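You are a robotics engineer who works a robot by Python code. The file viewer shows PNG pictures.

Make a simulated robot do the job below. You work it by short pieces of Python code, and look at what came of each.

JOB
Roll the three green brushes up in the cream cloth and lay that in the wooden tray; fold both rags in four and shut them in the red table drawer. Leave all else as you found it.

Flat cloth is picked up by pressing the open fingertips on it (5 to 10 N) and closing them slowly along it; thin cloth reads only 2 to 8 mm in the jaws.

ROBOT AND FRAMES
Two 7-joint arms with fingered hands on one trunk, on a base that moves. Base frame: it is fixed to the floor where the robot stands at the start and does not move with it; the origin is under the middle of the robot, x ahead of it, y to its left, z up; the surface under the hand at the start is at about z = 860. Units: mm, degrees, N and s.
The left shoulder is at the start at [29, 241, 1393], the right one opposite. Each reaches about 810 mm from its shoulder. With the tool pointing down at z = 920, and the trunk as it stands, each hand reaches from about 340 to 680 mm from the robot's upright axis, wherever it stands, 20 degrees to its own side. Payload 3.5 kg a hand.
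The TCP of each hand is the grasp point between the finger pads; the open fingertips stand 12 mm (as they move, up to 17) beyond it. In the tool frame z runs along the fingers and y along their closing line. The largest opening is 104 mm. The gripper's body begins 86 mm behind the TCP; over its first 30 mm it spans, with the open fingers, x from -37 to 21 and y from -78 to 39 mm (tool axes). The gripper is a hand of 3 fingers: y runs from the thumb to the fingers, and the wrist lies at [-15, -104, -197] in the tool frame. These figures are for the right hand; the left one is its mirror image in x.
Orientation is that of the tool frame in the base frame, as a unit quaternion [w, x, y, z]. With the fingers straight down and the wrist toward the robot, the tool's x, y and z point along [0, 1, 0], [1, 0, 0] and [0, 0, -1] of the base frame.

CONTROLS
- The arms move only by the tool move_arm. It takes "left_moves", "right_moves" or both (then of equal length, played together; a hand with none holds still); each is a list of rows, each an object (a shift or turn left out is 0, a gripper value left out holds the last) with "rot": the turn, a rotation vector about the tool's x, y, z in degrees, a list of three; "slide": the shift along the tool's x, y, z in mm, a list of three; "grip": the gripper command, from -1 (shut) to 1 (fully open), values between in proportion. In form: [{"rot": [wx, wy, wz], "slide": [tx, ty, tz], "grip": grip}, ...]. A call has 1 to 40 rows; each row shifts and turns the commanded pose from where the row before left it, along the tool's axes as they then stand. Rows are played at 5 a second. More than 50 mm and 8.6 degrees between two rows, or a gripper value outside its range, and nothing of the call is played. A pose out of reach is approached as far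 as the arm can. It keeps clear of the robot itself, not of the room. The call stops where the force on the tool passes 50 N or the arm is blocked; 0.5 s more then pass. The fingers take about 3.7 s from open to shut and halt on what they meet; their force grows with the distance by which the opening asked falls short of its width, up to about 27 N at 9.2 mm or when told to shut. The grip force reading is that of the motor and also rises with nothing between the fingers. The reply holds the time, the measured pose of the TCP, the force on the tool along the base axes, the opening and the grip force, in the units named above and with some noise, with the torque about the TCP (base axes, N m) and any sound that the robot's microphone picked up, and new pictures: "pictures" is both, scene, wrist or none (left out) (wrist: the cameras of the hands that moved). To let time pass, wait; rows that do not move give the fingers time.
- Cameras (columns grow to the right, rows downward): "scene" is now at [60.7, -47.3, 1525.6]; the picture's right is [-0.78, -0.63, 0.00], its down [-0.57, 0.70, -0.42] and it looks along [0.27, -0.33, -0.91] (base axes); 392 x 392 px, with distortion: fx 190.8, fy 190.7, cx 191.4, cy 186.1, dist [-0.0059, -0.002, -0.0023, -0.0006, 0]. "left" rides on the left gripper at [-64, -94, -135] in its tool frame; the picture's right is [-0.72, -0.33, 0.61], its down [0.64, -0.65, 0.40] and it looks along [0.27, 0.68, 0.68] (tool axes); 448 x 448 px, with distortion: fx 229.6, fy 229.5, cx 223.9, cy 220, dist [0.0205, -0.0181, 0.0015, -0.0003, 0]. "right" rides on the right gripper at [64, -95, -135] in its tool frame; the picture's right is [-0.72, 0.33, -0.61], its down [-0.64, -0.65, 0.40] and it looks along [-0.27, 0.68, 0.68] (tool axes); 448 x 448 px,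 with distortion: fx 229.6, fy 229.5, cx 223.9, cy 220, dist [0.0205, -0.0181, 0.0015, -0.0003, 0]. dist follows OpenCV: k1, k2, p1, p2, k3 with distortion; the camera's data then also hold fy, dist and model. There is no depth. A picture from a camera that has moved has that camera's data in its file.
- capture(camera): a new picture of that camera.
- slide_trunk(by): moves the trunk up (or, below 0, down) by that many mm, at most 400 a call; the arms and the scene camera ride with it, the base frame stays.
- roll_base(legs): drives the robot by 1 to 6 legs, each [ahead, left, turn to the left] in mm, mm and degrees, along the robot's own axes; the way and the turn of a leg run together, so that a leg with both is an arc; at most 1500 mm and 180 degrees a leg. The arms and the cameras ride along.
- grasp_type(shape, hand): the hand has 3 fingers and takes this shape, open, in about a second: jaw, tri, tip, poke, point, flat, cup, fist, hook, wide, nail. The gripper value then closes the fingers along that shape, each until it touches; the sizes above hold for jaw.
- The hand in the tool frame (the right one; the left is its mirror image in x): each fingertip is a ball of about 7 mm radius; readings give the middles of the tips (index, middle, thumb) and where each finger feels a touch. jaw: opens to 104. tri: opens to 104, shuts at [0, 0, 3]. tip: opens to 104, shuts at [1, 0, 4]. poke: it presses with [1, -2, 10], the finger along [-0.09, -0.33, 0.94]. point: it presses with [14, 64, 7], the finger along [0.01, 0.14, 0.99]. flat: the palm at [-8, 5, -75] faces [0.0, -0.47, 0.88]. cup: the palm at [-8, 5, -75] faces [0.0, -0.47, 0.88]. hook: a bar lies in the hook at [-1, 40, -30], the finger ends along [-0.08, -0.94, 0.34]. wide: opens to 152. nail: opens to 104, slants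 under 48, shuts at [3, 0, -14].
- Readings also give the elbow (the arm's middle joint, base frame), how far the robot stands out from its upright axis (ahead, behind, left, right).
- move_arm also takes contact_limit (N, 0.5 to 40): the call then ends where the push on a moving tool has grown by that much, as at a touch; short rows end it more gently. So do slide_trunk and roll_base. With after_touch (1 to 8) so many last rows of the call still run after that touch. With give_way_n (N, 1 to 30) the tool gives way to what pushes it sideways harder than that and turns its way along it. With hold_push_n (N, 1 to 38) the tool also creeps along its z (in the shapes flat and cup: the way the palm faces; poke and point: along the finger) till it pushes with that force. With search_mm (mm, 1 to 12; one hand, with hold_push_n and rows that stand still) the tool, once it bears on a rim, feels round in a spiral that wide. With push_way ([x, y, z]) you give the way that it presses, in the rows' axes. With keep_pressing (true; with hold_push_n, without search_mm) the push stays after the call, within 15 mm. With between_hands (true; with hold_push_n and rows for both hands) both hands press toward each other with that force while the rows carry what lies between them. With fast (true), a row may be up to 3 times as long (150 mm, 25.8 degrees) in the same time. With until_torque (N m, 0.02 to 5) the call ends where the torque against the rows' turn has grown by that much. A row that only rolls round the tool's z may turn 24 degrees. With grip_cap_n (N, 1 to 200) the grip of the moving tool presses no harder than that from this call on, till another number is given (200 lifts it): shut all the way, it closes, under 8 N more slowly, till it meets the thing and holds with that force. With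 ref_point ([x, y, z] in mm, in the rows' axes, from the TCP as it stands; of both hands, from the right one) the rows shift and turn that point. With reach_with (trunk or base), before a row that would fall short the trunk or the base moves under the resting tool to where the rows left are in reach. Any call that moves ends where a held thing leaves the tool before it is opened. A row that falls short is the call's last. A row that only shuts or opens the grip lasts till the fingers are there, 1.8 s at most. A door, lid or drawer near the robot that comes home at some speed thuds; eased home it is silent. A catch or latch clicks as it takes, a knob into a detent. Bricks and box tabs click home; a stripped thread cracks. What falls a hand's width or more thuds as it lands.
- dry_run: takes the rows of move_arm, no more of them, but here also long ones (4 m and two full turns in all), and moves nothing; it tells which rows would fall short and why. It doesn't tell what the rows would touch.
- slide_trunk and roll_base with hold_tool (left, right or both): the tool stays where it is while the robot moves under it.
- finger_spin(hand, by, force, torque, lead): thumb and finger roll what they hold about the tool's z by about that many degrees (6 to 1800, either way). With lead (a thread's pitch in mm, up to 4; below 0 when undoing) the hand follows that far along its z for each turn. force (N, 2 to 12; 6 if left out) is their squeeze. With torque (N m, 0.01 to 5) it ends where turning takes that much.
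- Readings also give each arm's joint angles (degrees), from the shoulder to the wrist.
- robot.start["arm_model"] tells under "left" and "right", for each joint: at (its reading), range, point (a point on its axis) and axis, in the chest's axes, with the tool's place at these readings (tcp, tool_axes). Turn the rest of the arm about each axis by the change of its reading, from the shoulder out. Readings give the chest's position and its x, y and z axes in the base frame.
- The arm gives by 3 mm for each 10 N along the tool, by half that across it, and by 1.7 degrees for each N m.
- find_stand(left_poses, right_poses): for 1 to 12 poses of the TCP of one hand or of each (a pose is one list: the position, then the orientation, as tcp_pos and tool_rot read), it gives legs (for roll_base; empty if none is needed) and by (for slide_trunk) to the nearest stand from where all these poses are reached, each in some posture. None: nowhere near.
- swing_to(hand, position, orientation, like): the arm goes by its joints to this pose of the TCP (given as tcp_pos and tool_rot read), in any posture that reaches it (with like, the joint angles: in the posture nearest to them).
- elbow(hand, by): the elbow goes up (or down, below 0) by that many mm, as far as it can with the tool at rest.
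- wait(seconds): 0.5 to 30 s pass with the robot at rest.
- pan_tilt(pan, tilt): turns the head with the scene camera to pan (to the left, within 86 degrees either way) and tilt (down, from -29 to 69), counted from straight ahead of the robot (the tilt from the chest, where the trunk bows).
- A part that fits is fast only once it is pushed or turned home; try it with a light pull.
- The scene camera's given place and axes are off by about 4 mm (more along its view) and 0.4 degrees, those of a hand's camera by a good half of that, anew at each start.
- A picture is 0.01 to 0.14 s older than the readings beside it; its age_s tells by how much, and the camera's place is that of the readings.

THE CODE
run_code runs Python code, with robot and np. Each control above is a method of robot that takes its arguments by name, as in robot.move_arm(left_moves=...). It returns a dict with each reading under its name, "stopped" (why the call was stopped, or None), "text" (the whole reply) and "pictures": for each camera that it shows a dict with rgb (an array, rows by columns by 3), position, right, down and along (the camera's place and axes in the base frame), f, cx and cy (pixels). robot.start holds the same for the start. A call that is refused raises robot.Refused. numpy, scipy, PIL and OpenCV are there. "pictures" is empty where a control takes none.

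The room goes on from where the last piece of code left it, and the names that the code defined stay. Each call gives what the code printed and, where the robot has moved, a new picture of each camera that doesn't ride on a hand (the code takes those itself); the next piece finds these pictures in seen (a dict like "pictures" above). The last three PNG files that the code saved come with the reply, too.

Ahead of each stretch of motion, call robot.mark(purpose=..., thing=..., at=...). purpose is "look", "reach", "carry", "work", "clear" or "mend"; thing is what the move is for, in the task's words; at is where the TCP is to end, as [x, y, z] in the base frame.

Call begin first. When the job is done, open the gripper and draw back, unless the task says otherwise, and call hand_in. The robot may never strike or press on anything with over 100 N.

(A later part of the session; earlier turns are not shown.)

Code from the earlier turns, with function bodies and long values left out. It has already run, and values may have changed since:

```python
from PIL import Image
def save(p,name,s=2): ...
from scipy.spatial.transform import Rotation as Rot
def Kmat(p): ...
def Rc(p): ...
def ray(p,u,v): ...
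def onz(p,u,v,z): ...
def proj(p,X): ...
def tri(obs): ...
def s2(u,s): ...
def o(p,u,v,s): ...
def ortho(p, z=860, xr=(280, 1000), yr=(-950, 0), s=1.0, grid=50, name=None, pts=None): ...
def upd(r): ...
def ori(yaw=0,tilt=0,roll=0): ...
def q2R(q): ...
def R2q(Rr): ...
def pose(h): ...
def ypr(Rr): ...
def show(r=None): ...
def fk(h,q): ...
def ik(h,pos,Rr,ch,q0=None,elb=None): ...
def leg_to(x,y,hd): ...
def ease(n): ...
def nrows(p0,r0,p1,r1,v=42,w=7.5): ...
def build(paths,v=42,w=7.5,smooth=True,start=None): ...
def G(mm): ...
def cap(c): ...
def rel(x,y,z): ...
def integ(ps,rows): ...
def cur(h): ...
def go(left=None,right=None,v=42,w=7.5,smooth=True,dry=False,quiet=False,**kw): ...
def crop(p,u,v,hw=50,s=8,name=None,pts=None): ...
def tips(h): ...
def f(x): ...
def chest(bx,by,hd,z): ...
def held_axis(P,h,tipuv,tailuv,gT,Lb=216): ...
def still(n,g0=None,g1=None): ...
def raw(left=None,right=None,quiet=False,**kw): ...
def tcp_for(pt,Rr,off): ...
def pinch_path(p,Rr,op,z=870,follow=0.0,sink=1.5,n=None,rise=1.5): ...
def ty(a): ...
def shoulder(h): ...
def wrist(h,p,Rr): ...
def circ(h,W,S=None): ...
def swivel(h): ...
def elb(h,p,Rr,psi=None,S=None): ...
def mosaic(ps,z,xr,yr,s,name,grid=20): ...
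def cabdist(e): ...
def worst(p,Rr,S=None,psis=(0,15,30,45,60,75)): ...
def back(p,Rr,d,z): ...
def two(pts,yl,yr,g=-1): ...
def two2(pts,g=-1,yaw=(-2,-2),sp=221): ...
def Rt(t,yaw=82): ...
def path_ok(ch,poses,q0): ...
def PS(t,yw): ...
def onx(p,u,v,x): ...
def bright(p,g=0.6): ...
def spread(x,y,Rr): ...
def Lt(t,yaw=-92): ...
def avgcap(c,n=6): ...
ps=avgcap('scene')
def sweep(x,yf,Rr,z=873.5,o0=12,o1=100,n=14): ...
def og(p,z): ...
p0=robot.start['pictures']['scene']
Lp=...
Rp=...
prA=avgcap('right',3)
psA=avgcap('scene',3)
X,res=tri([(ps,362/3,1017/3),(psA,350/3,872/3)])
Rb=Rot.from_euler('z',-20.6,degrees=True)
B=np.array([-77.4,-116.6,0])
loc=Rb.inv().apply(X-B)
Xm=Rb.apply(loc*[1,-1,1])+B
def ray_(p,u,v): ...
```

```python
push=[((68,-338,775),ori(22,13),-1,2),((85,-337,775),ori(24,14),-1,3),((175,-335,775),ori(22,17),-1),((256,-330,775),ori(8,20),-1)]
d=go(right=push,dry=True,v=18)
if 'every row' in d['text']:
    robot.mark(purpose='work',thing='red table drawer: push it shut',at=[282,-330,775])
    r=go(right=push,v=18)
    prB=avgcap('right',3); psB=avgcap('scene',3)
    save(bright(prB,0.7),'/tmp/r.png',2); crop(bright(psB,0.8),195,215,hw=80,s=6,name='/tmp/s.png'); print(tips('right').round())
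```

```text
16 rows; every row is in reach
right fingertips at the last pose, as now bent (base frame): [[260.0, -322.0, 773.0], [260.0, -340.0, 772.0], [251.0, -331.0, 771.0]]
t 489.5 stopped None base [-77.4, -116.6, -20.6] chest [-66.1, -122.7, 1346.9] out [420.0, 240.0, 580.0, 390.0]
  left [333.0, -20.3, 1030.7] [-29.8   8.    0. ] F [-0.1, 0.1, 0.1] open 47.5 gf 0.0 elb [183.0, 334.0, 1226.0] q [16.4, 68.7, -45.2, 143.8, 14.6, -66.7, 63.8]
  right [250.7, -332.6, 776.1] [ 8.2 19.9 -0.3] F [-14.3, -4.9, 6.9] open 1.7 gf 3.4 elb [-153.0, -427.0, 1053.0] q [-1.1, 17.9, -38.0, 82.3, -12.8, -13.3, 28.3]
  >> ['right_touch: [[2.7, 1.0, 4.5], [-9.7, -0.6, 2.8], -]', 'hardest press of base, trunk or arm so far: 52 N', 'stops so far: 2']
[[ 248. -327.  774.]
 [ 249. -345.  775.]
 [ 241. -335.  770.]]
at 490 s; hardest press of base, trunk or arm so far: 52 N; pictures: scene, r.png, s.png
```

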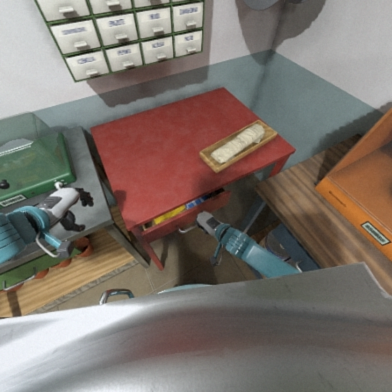

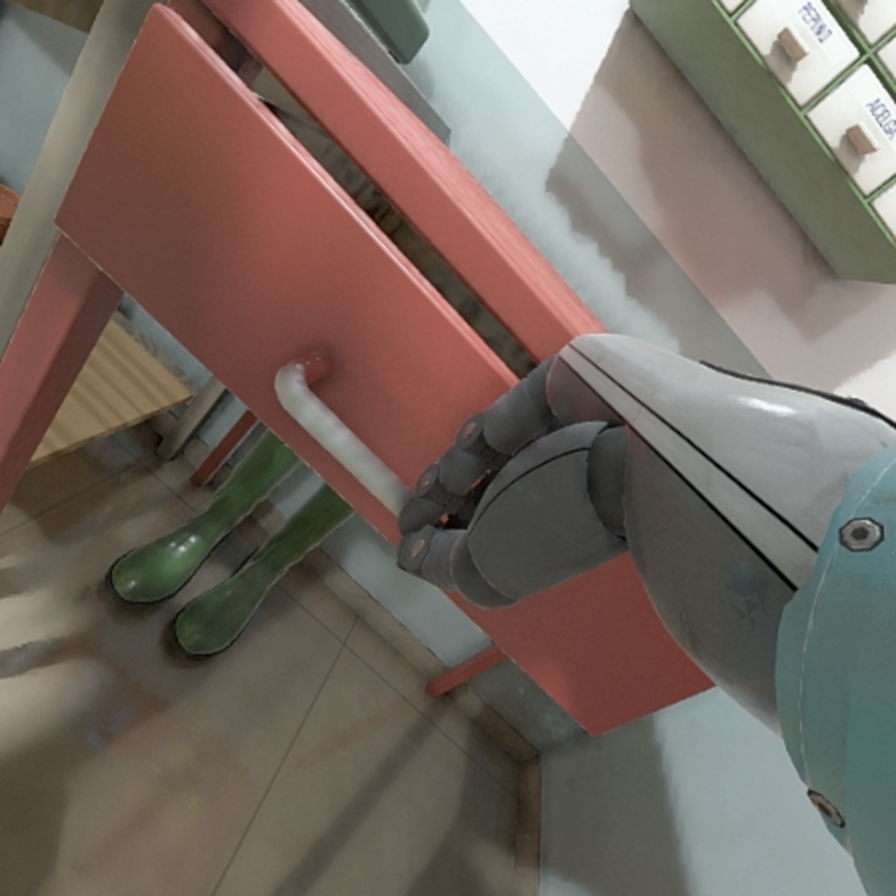

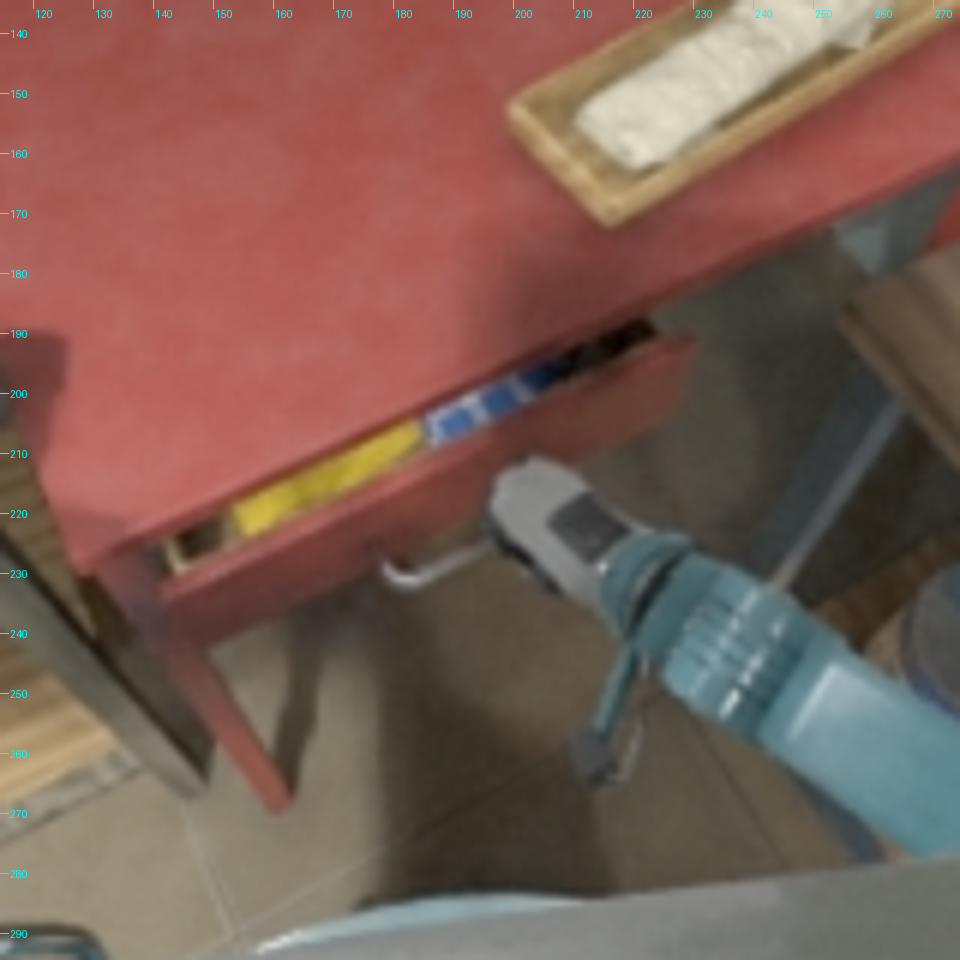

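```python
robot.mark(purpose='work',thing='red table drawer: ease it home',at=[292,-331,773])
push=[((275,-330,772.5),ori(5,20),-1,5),((310,-330,772),ori(4,20),-1,11)]
r=go(right=push,smooth=False,contact_limit=8)
print(r['text'][:400])
prC=avgcap('right',3); psC=avgcap('scene',3)
save(bright(prC,0.7),'/tmp/r.png',2); crop(bright(psC,0.8),195,215,hw=80,s=6,name='/tmp/s.png'); print(tips('right').round())
```

```text
t 493.0 stopped stopped in row 15 (right hand): the force on the tool changed by as much as was asked; the commanded pose now lies on the row's line, as far along as the tool got base [-77.3, -116.6, -20.6] chest [-66.1, -122.5, 1347.0] out [460.0, 240.0, 580.0, 360.0]
  left [333.0, -20.1, 1030.8] [-29.8   8.    0. ] F [0.2, 0.1, -0.1] open 47.5 gf 0.1 elb [183.0, 334.0, 1226.0] q [16.4, 68.7, -45.2, 143.8, 14.6, -66.7, 63.8]
  right [292.0, -331.6, 776.3] [ 4.6 20.  -0.4] F [-10.9, -2.3, 7.5] open 6.3 gf 2.8 elb [-118.0, -408.0, 1048.0] q [3.8, 11.8, -36.5, 75.5, -16.9, -15.0, 31.2]
  >> ['right_touch: [[3.1, 2.5, 3.4], [-8.8, 1.2, 3.4], -]', 'heard: thud', 'hardest press of base, trunk or arm so far: 52 N', 'stops so far: 2', "stopped in row 15 (right hand): the force on the tool changed by as much as was asked; the commanded pose now lies on the row's line, as far along as the tool got"]
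time: 493.0
left_tcp_pos: [333.0, -20.1, 1030.8]
left_tool_rot: [0.06, 0.863, 0.5, 0.035]
left_wrist_force: [0.2, 0.1, -0.1]
left_ft_torque: [-0.04, 0.01, -0.01]
left_opening: 47.5
left_gripper_force: 0.1
left_shape: jaw
left_fingertips: [[-5.6, 31.1, 3.4], [10.9, 31.4, 4.3], [-0.4, -32.5, 3.3]]
left_joint angles: [16.4, 68.7, -45.2, 143.8, 14.6, -66.7, 63.8]
left_elbow: [183.0, 334.0, 1226.0]
rig
[[ 290. -326.  776.]
 [ 290. -343.  776.]
 [ 281. -334.  771.]]
at 494 s; hardest press of base, trunk or arm so far: 52 N; pictures: scene, r.png, s.png
```

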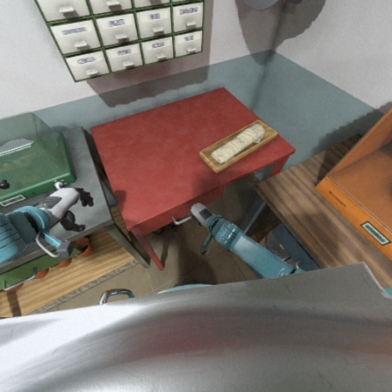

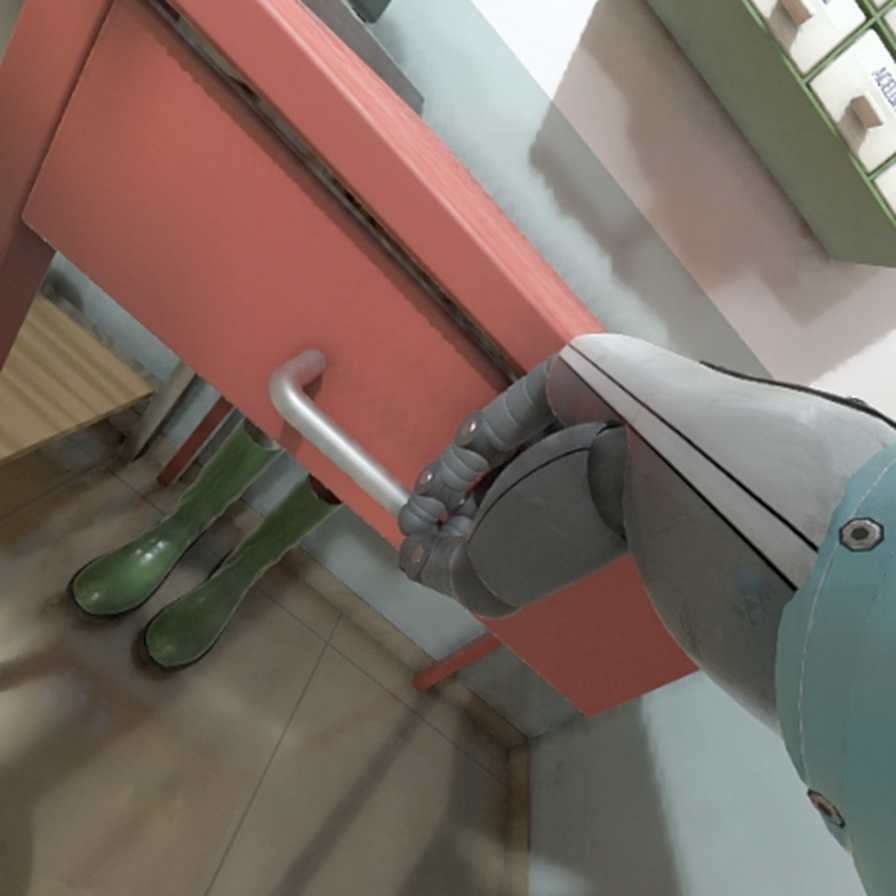

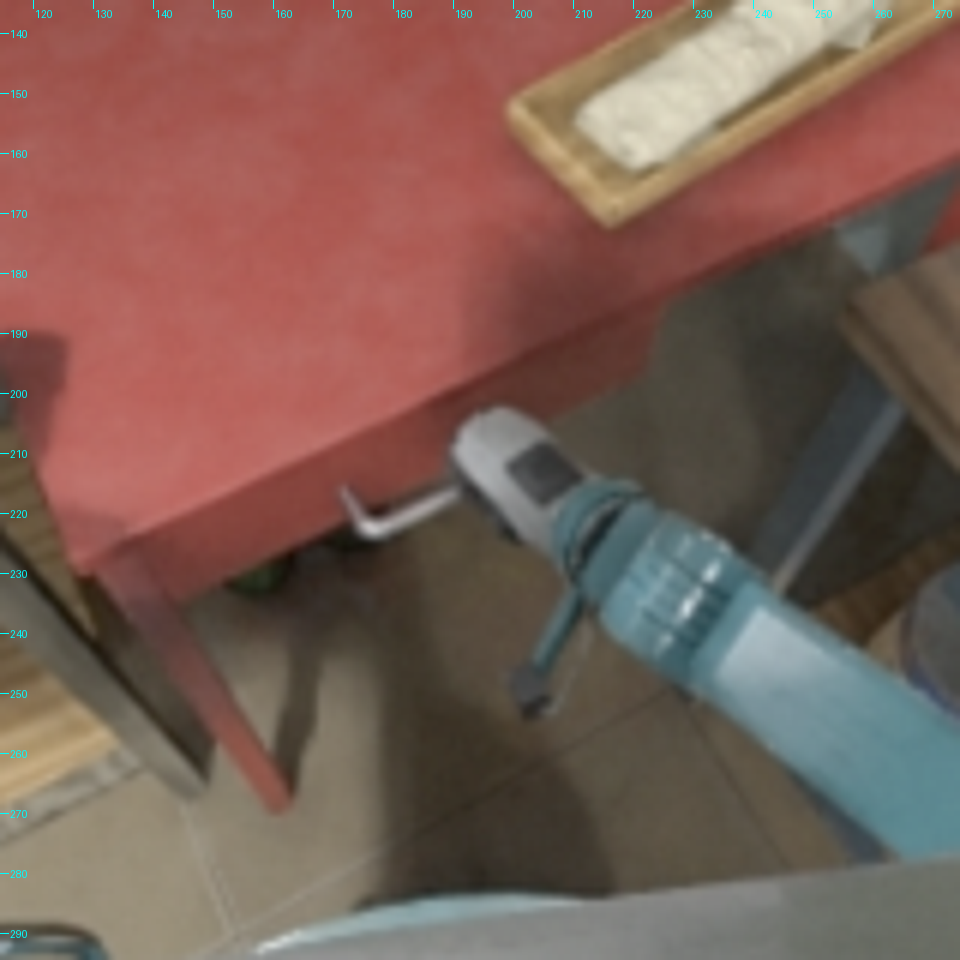

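```python
path=[((262,-333,780),ori(4,19),-1,2),((225,-350,830),ori(2,14),G(30),3),((235,-400,930),ori(-6,8),G(70),4),((245,-425,990),ori(-12,6),1,6)]
d=go(right=path,dry=True)
if 'every row' in d['text']:
    robot.mark(purpose='clear',thing='red table drawer',at=[245,-425,990])
    r=go(right=path,grip_cap_n=200)
    prD=avgcap('right',4); psD=avgcap('scene',6); plD=avgcap('left',3)
    save(bright(prD,0.8),'/tmp/r.png',2); save(bright(psD,0.8),'/tmp/s.png',3)
    hb=[[302,-262,772.5],[302,-356,772.5],[334,-128,738],[334,-496,738]]
    crop(bright(psD,0.7),185,212,hw=55,s=9,name='/tmp/c.png',pts=hb)
```

```text
15 rows; every row is in reach
right fingertips at the last pose, as now bent (base frame): [[247.0, -418.0, 986.0], [243.0, -434.0, 985.0], [236.0, -424.0, 984.0]]
t 497.6 stopped None base [-77.4, -116.6, -20.6] chest [-64.4, -122.5, 1347.2] out [490.0, 240.0, 580.0, 450.0]
  left [334.3, -20.1, 1030.2] [-29.8   8.    0. ] F [0.1, 0.2, -0.3] open 47.5 gf 0.0 elb [183.0, 334.0, 1226.0] q [16.4, 68.7, -45.2, 143.8, 14.6, -66.6, 63.8]
  right [248.3, -424.4, 986.2] [-12.2   6.1   0.4] F [0.6, 0.1, -0.5] open 102.0 gf 0.1 elb [-127.0, -500.0, 1080.0] q [8.5, 29.0, -28.1, 126.3, 8.5, -77.4, 31.9]
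  >> ['hardest press of base, trunk or arm so far: 52 N', 'stops so far: 2']
at 498 s; hardest press of base, trunk or arm so far: 52 N; pictures: scene, r.png, s.png, c.png
```

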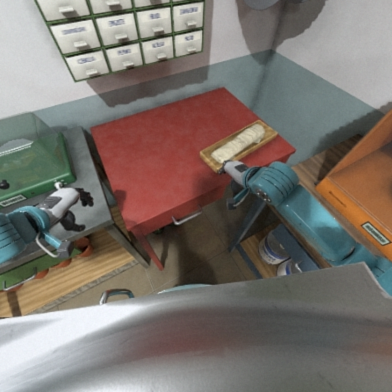

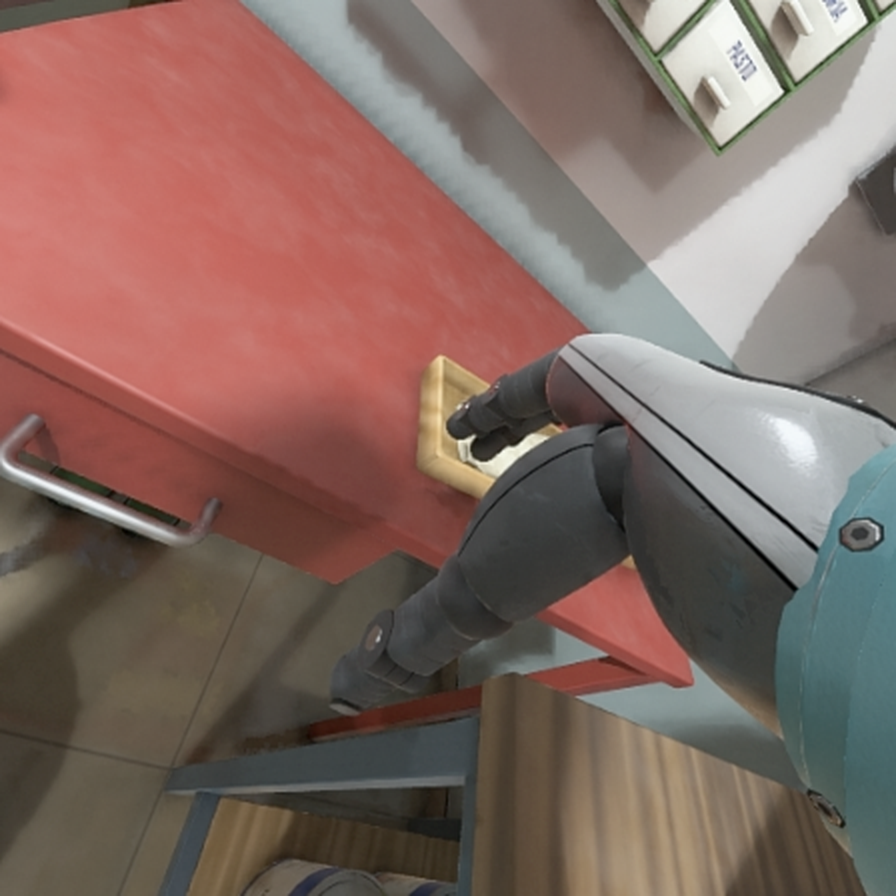

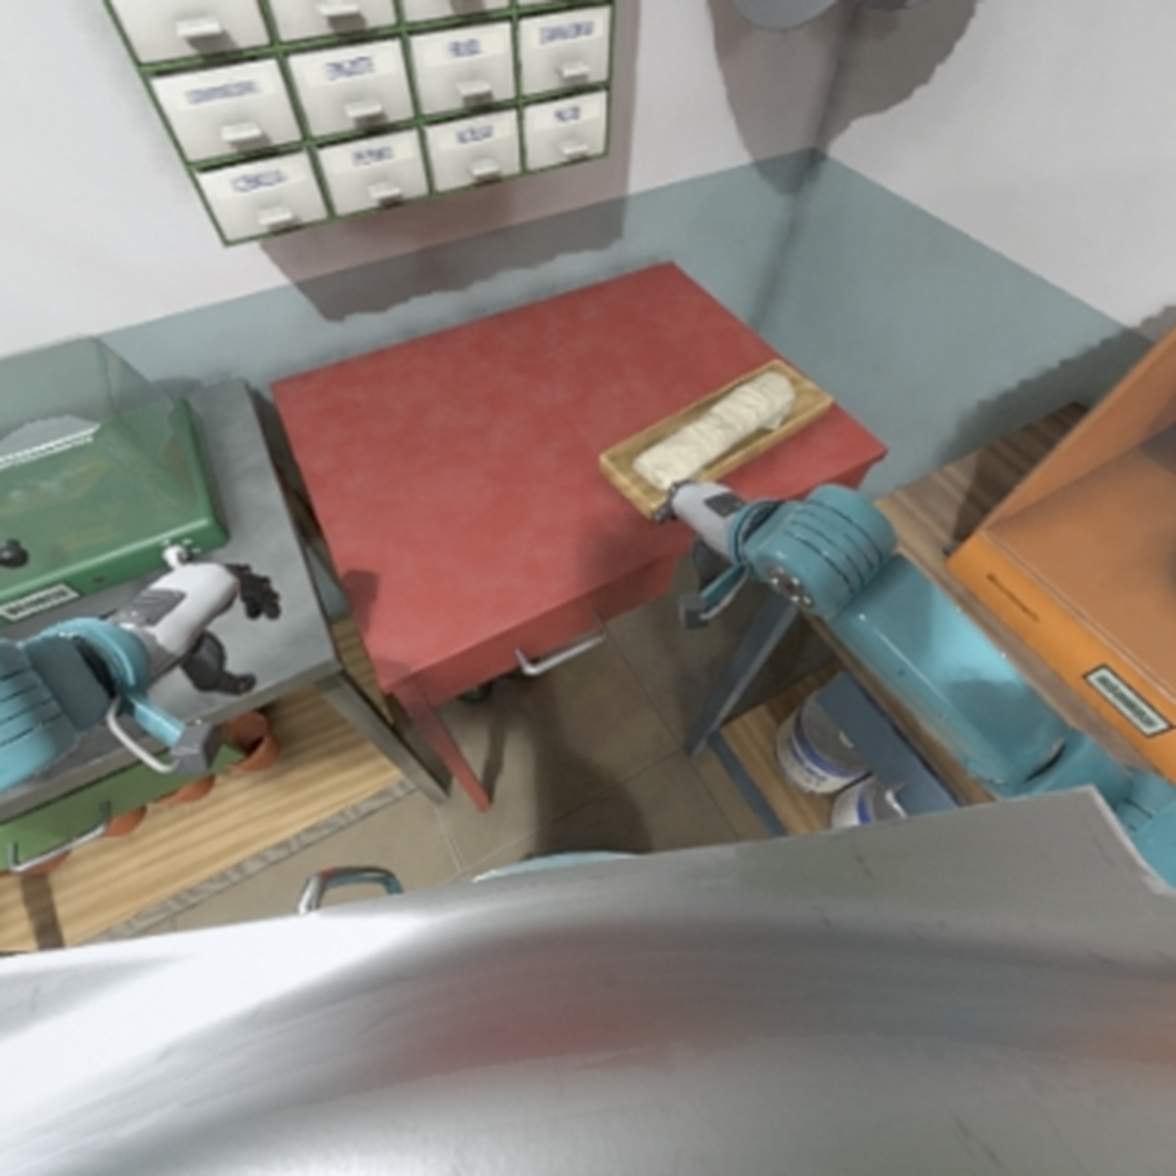

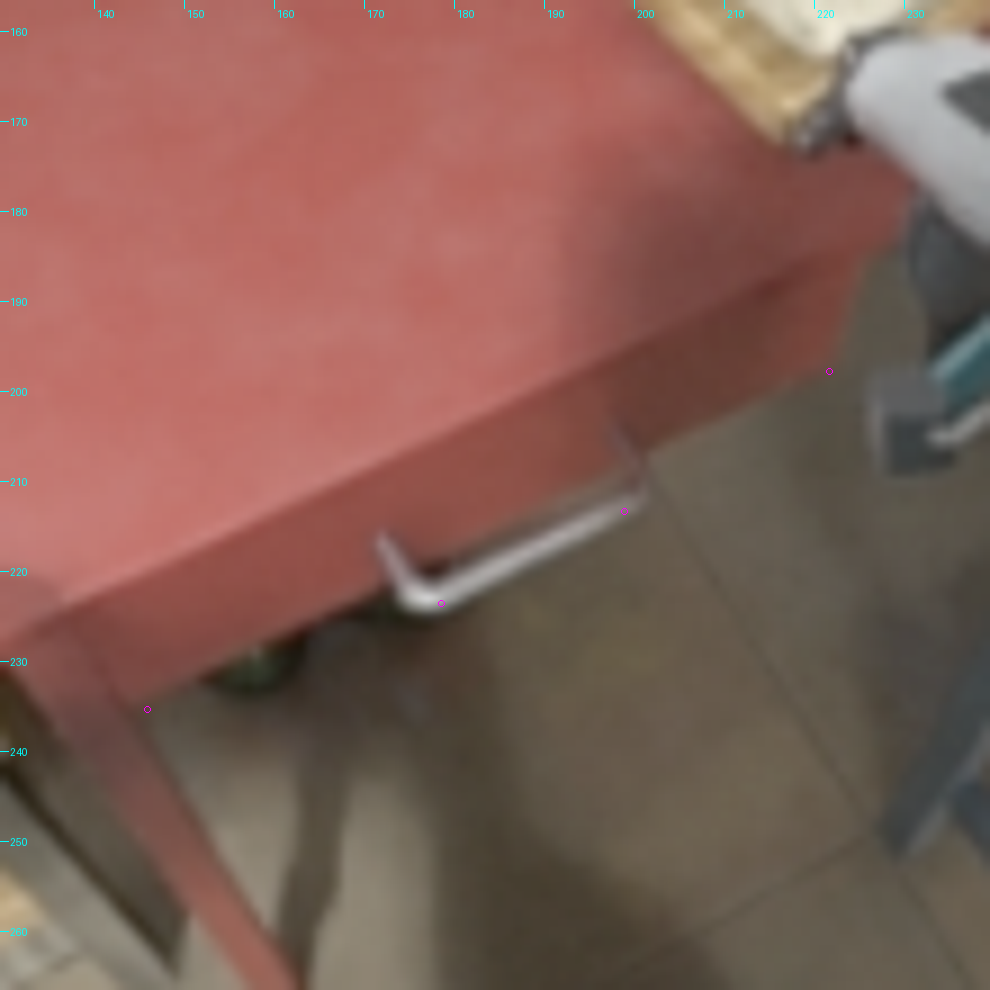

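```python
print('handle bar x',[onz(prD,u,v,772.5).round(1).tolist() for u,v in [(20,241),(50,254),(78,266)]])
a=ortho(bright(p0,0.8),z=900,xr=(330,960),yr=(-120,420),s=0.9,grid=50); b=ortho(bright(ps,0.8),z=900,xr=(330,960),yr=(-120,420),s=0.9,grid=50)
m=Image.new('RGB',(2*a.width,a.height)); m.paste(a,(0,0)); m.paste(b,(a.width,0)); m.save('/tmp/m.png')
crop(bright(psA,0.9),238,145,hw=45,s=10,name='/tmp/c.png')
```

```text
handle bar x [[302.1, -280.4, 772.5], [301.1, -314.9, 772.5], [300.2, -350.0, 772.5]]
at 498 s; hardest press of base, trunk or arm so far: 52 N; pictures: m.png, c.png
```

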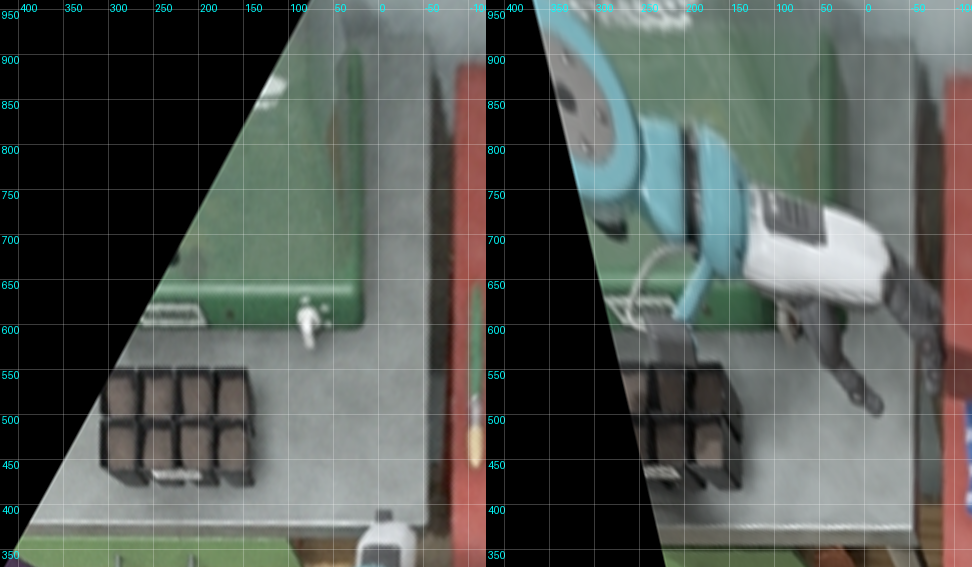

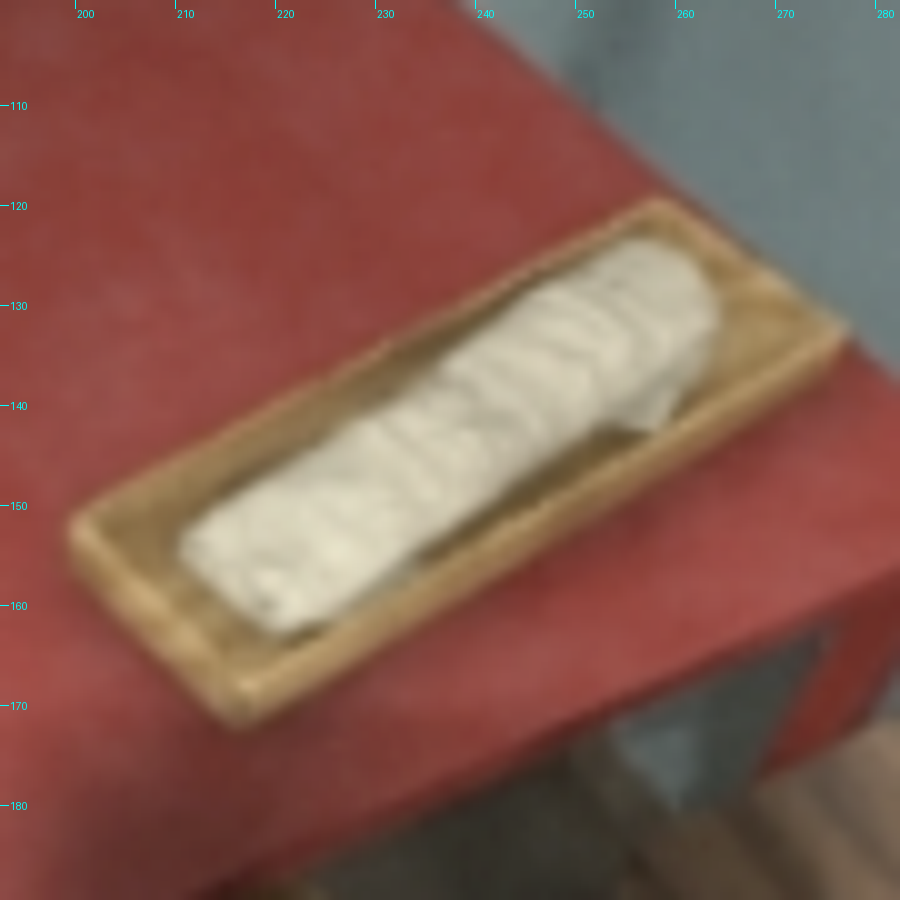

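Request:
hand_in()

```text
Handed in.
```

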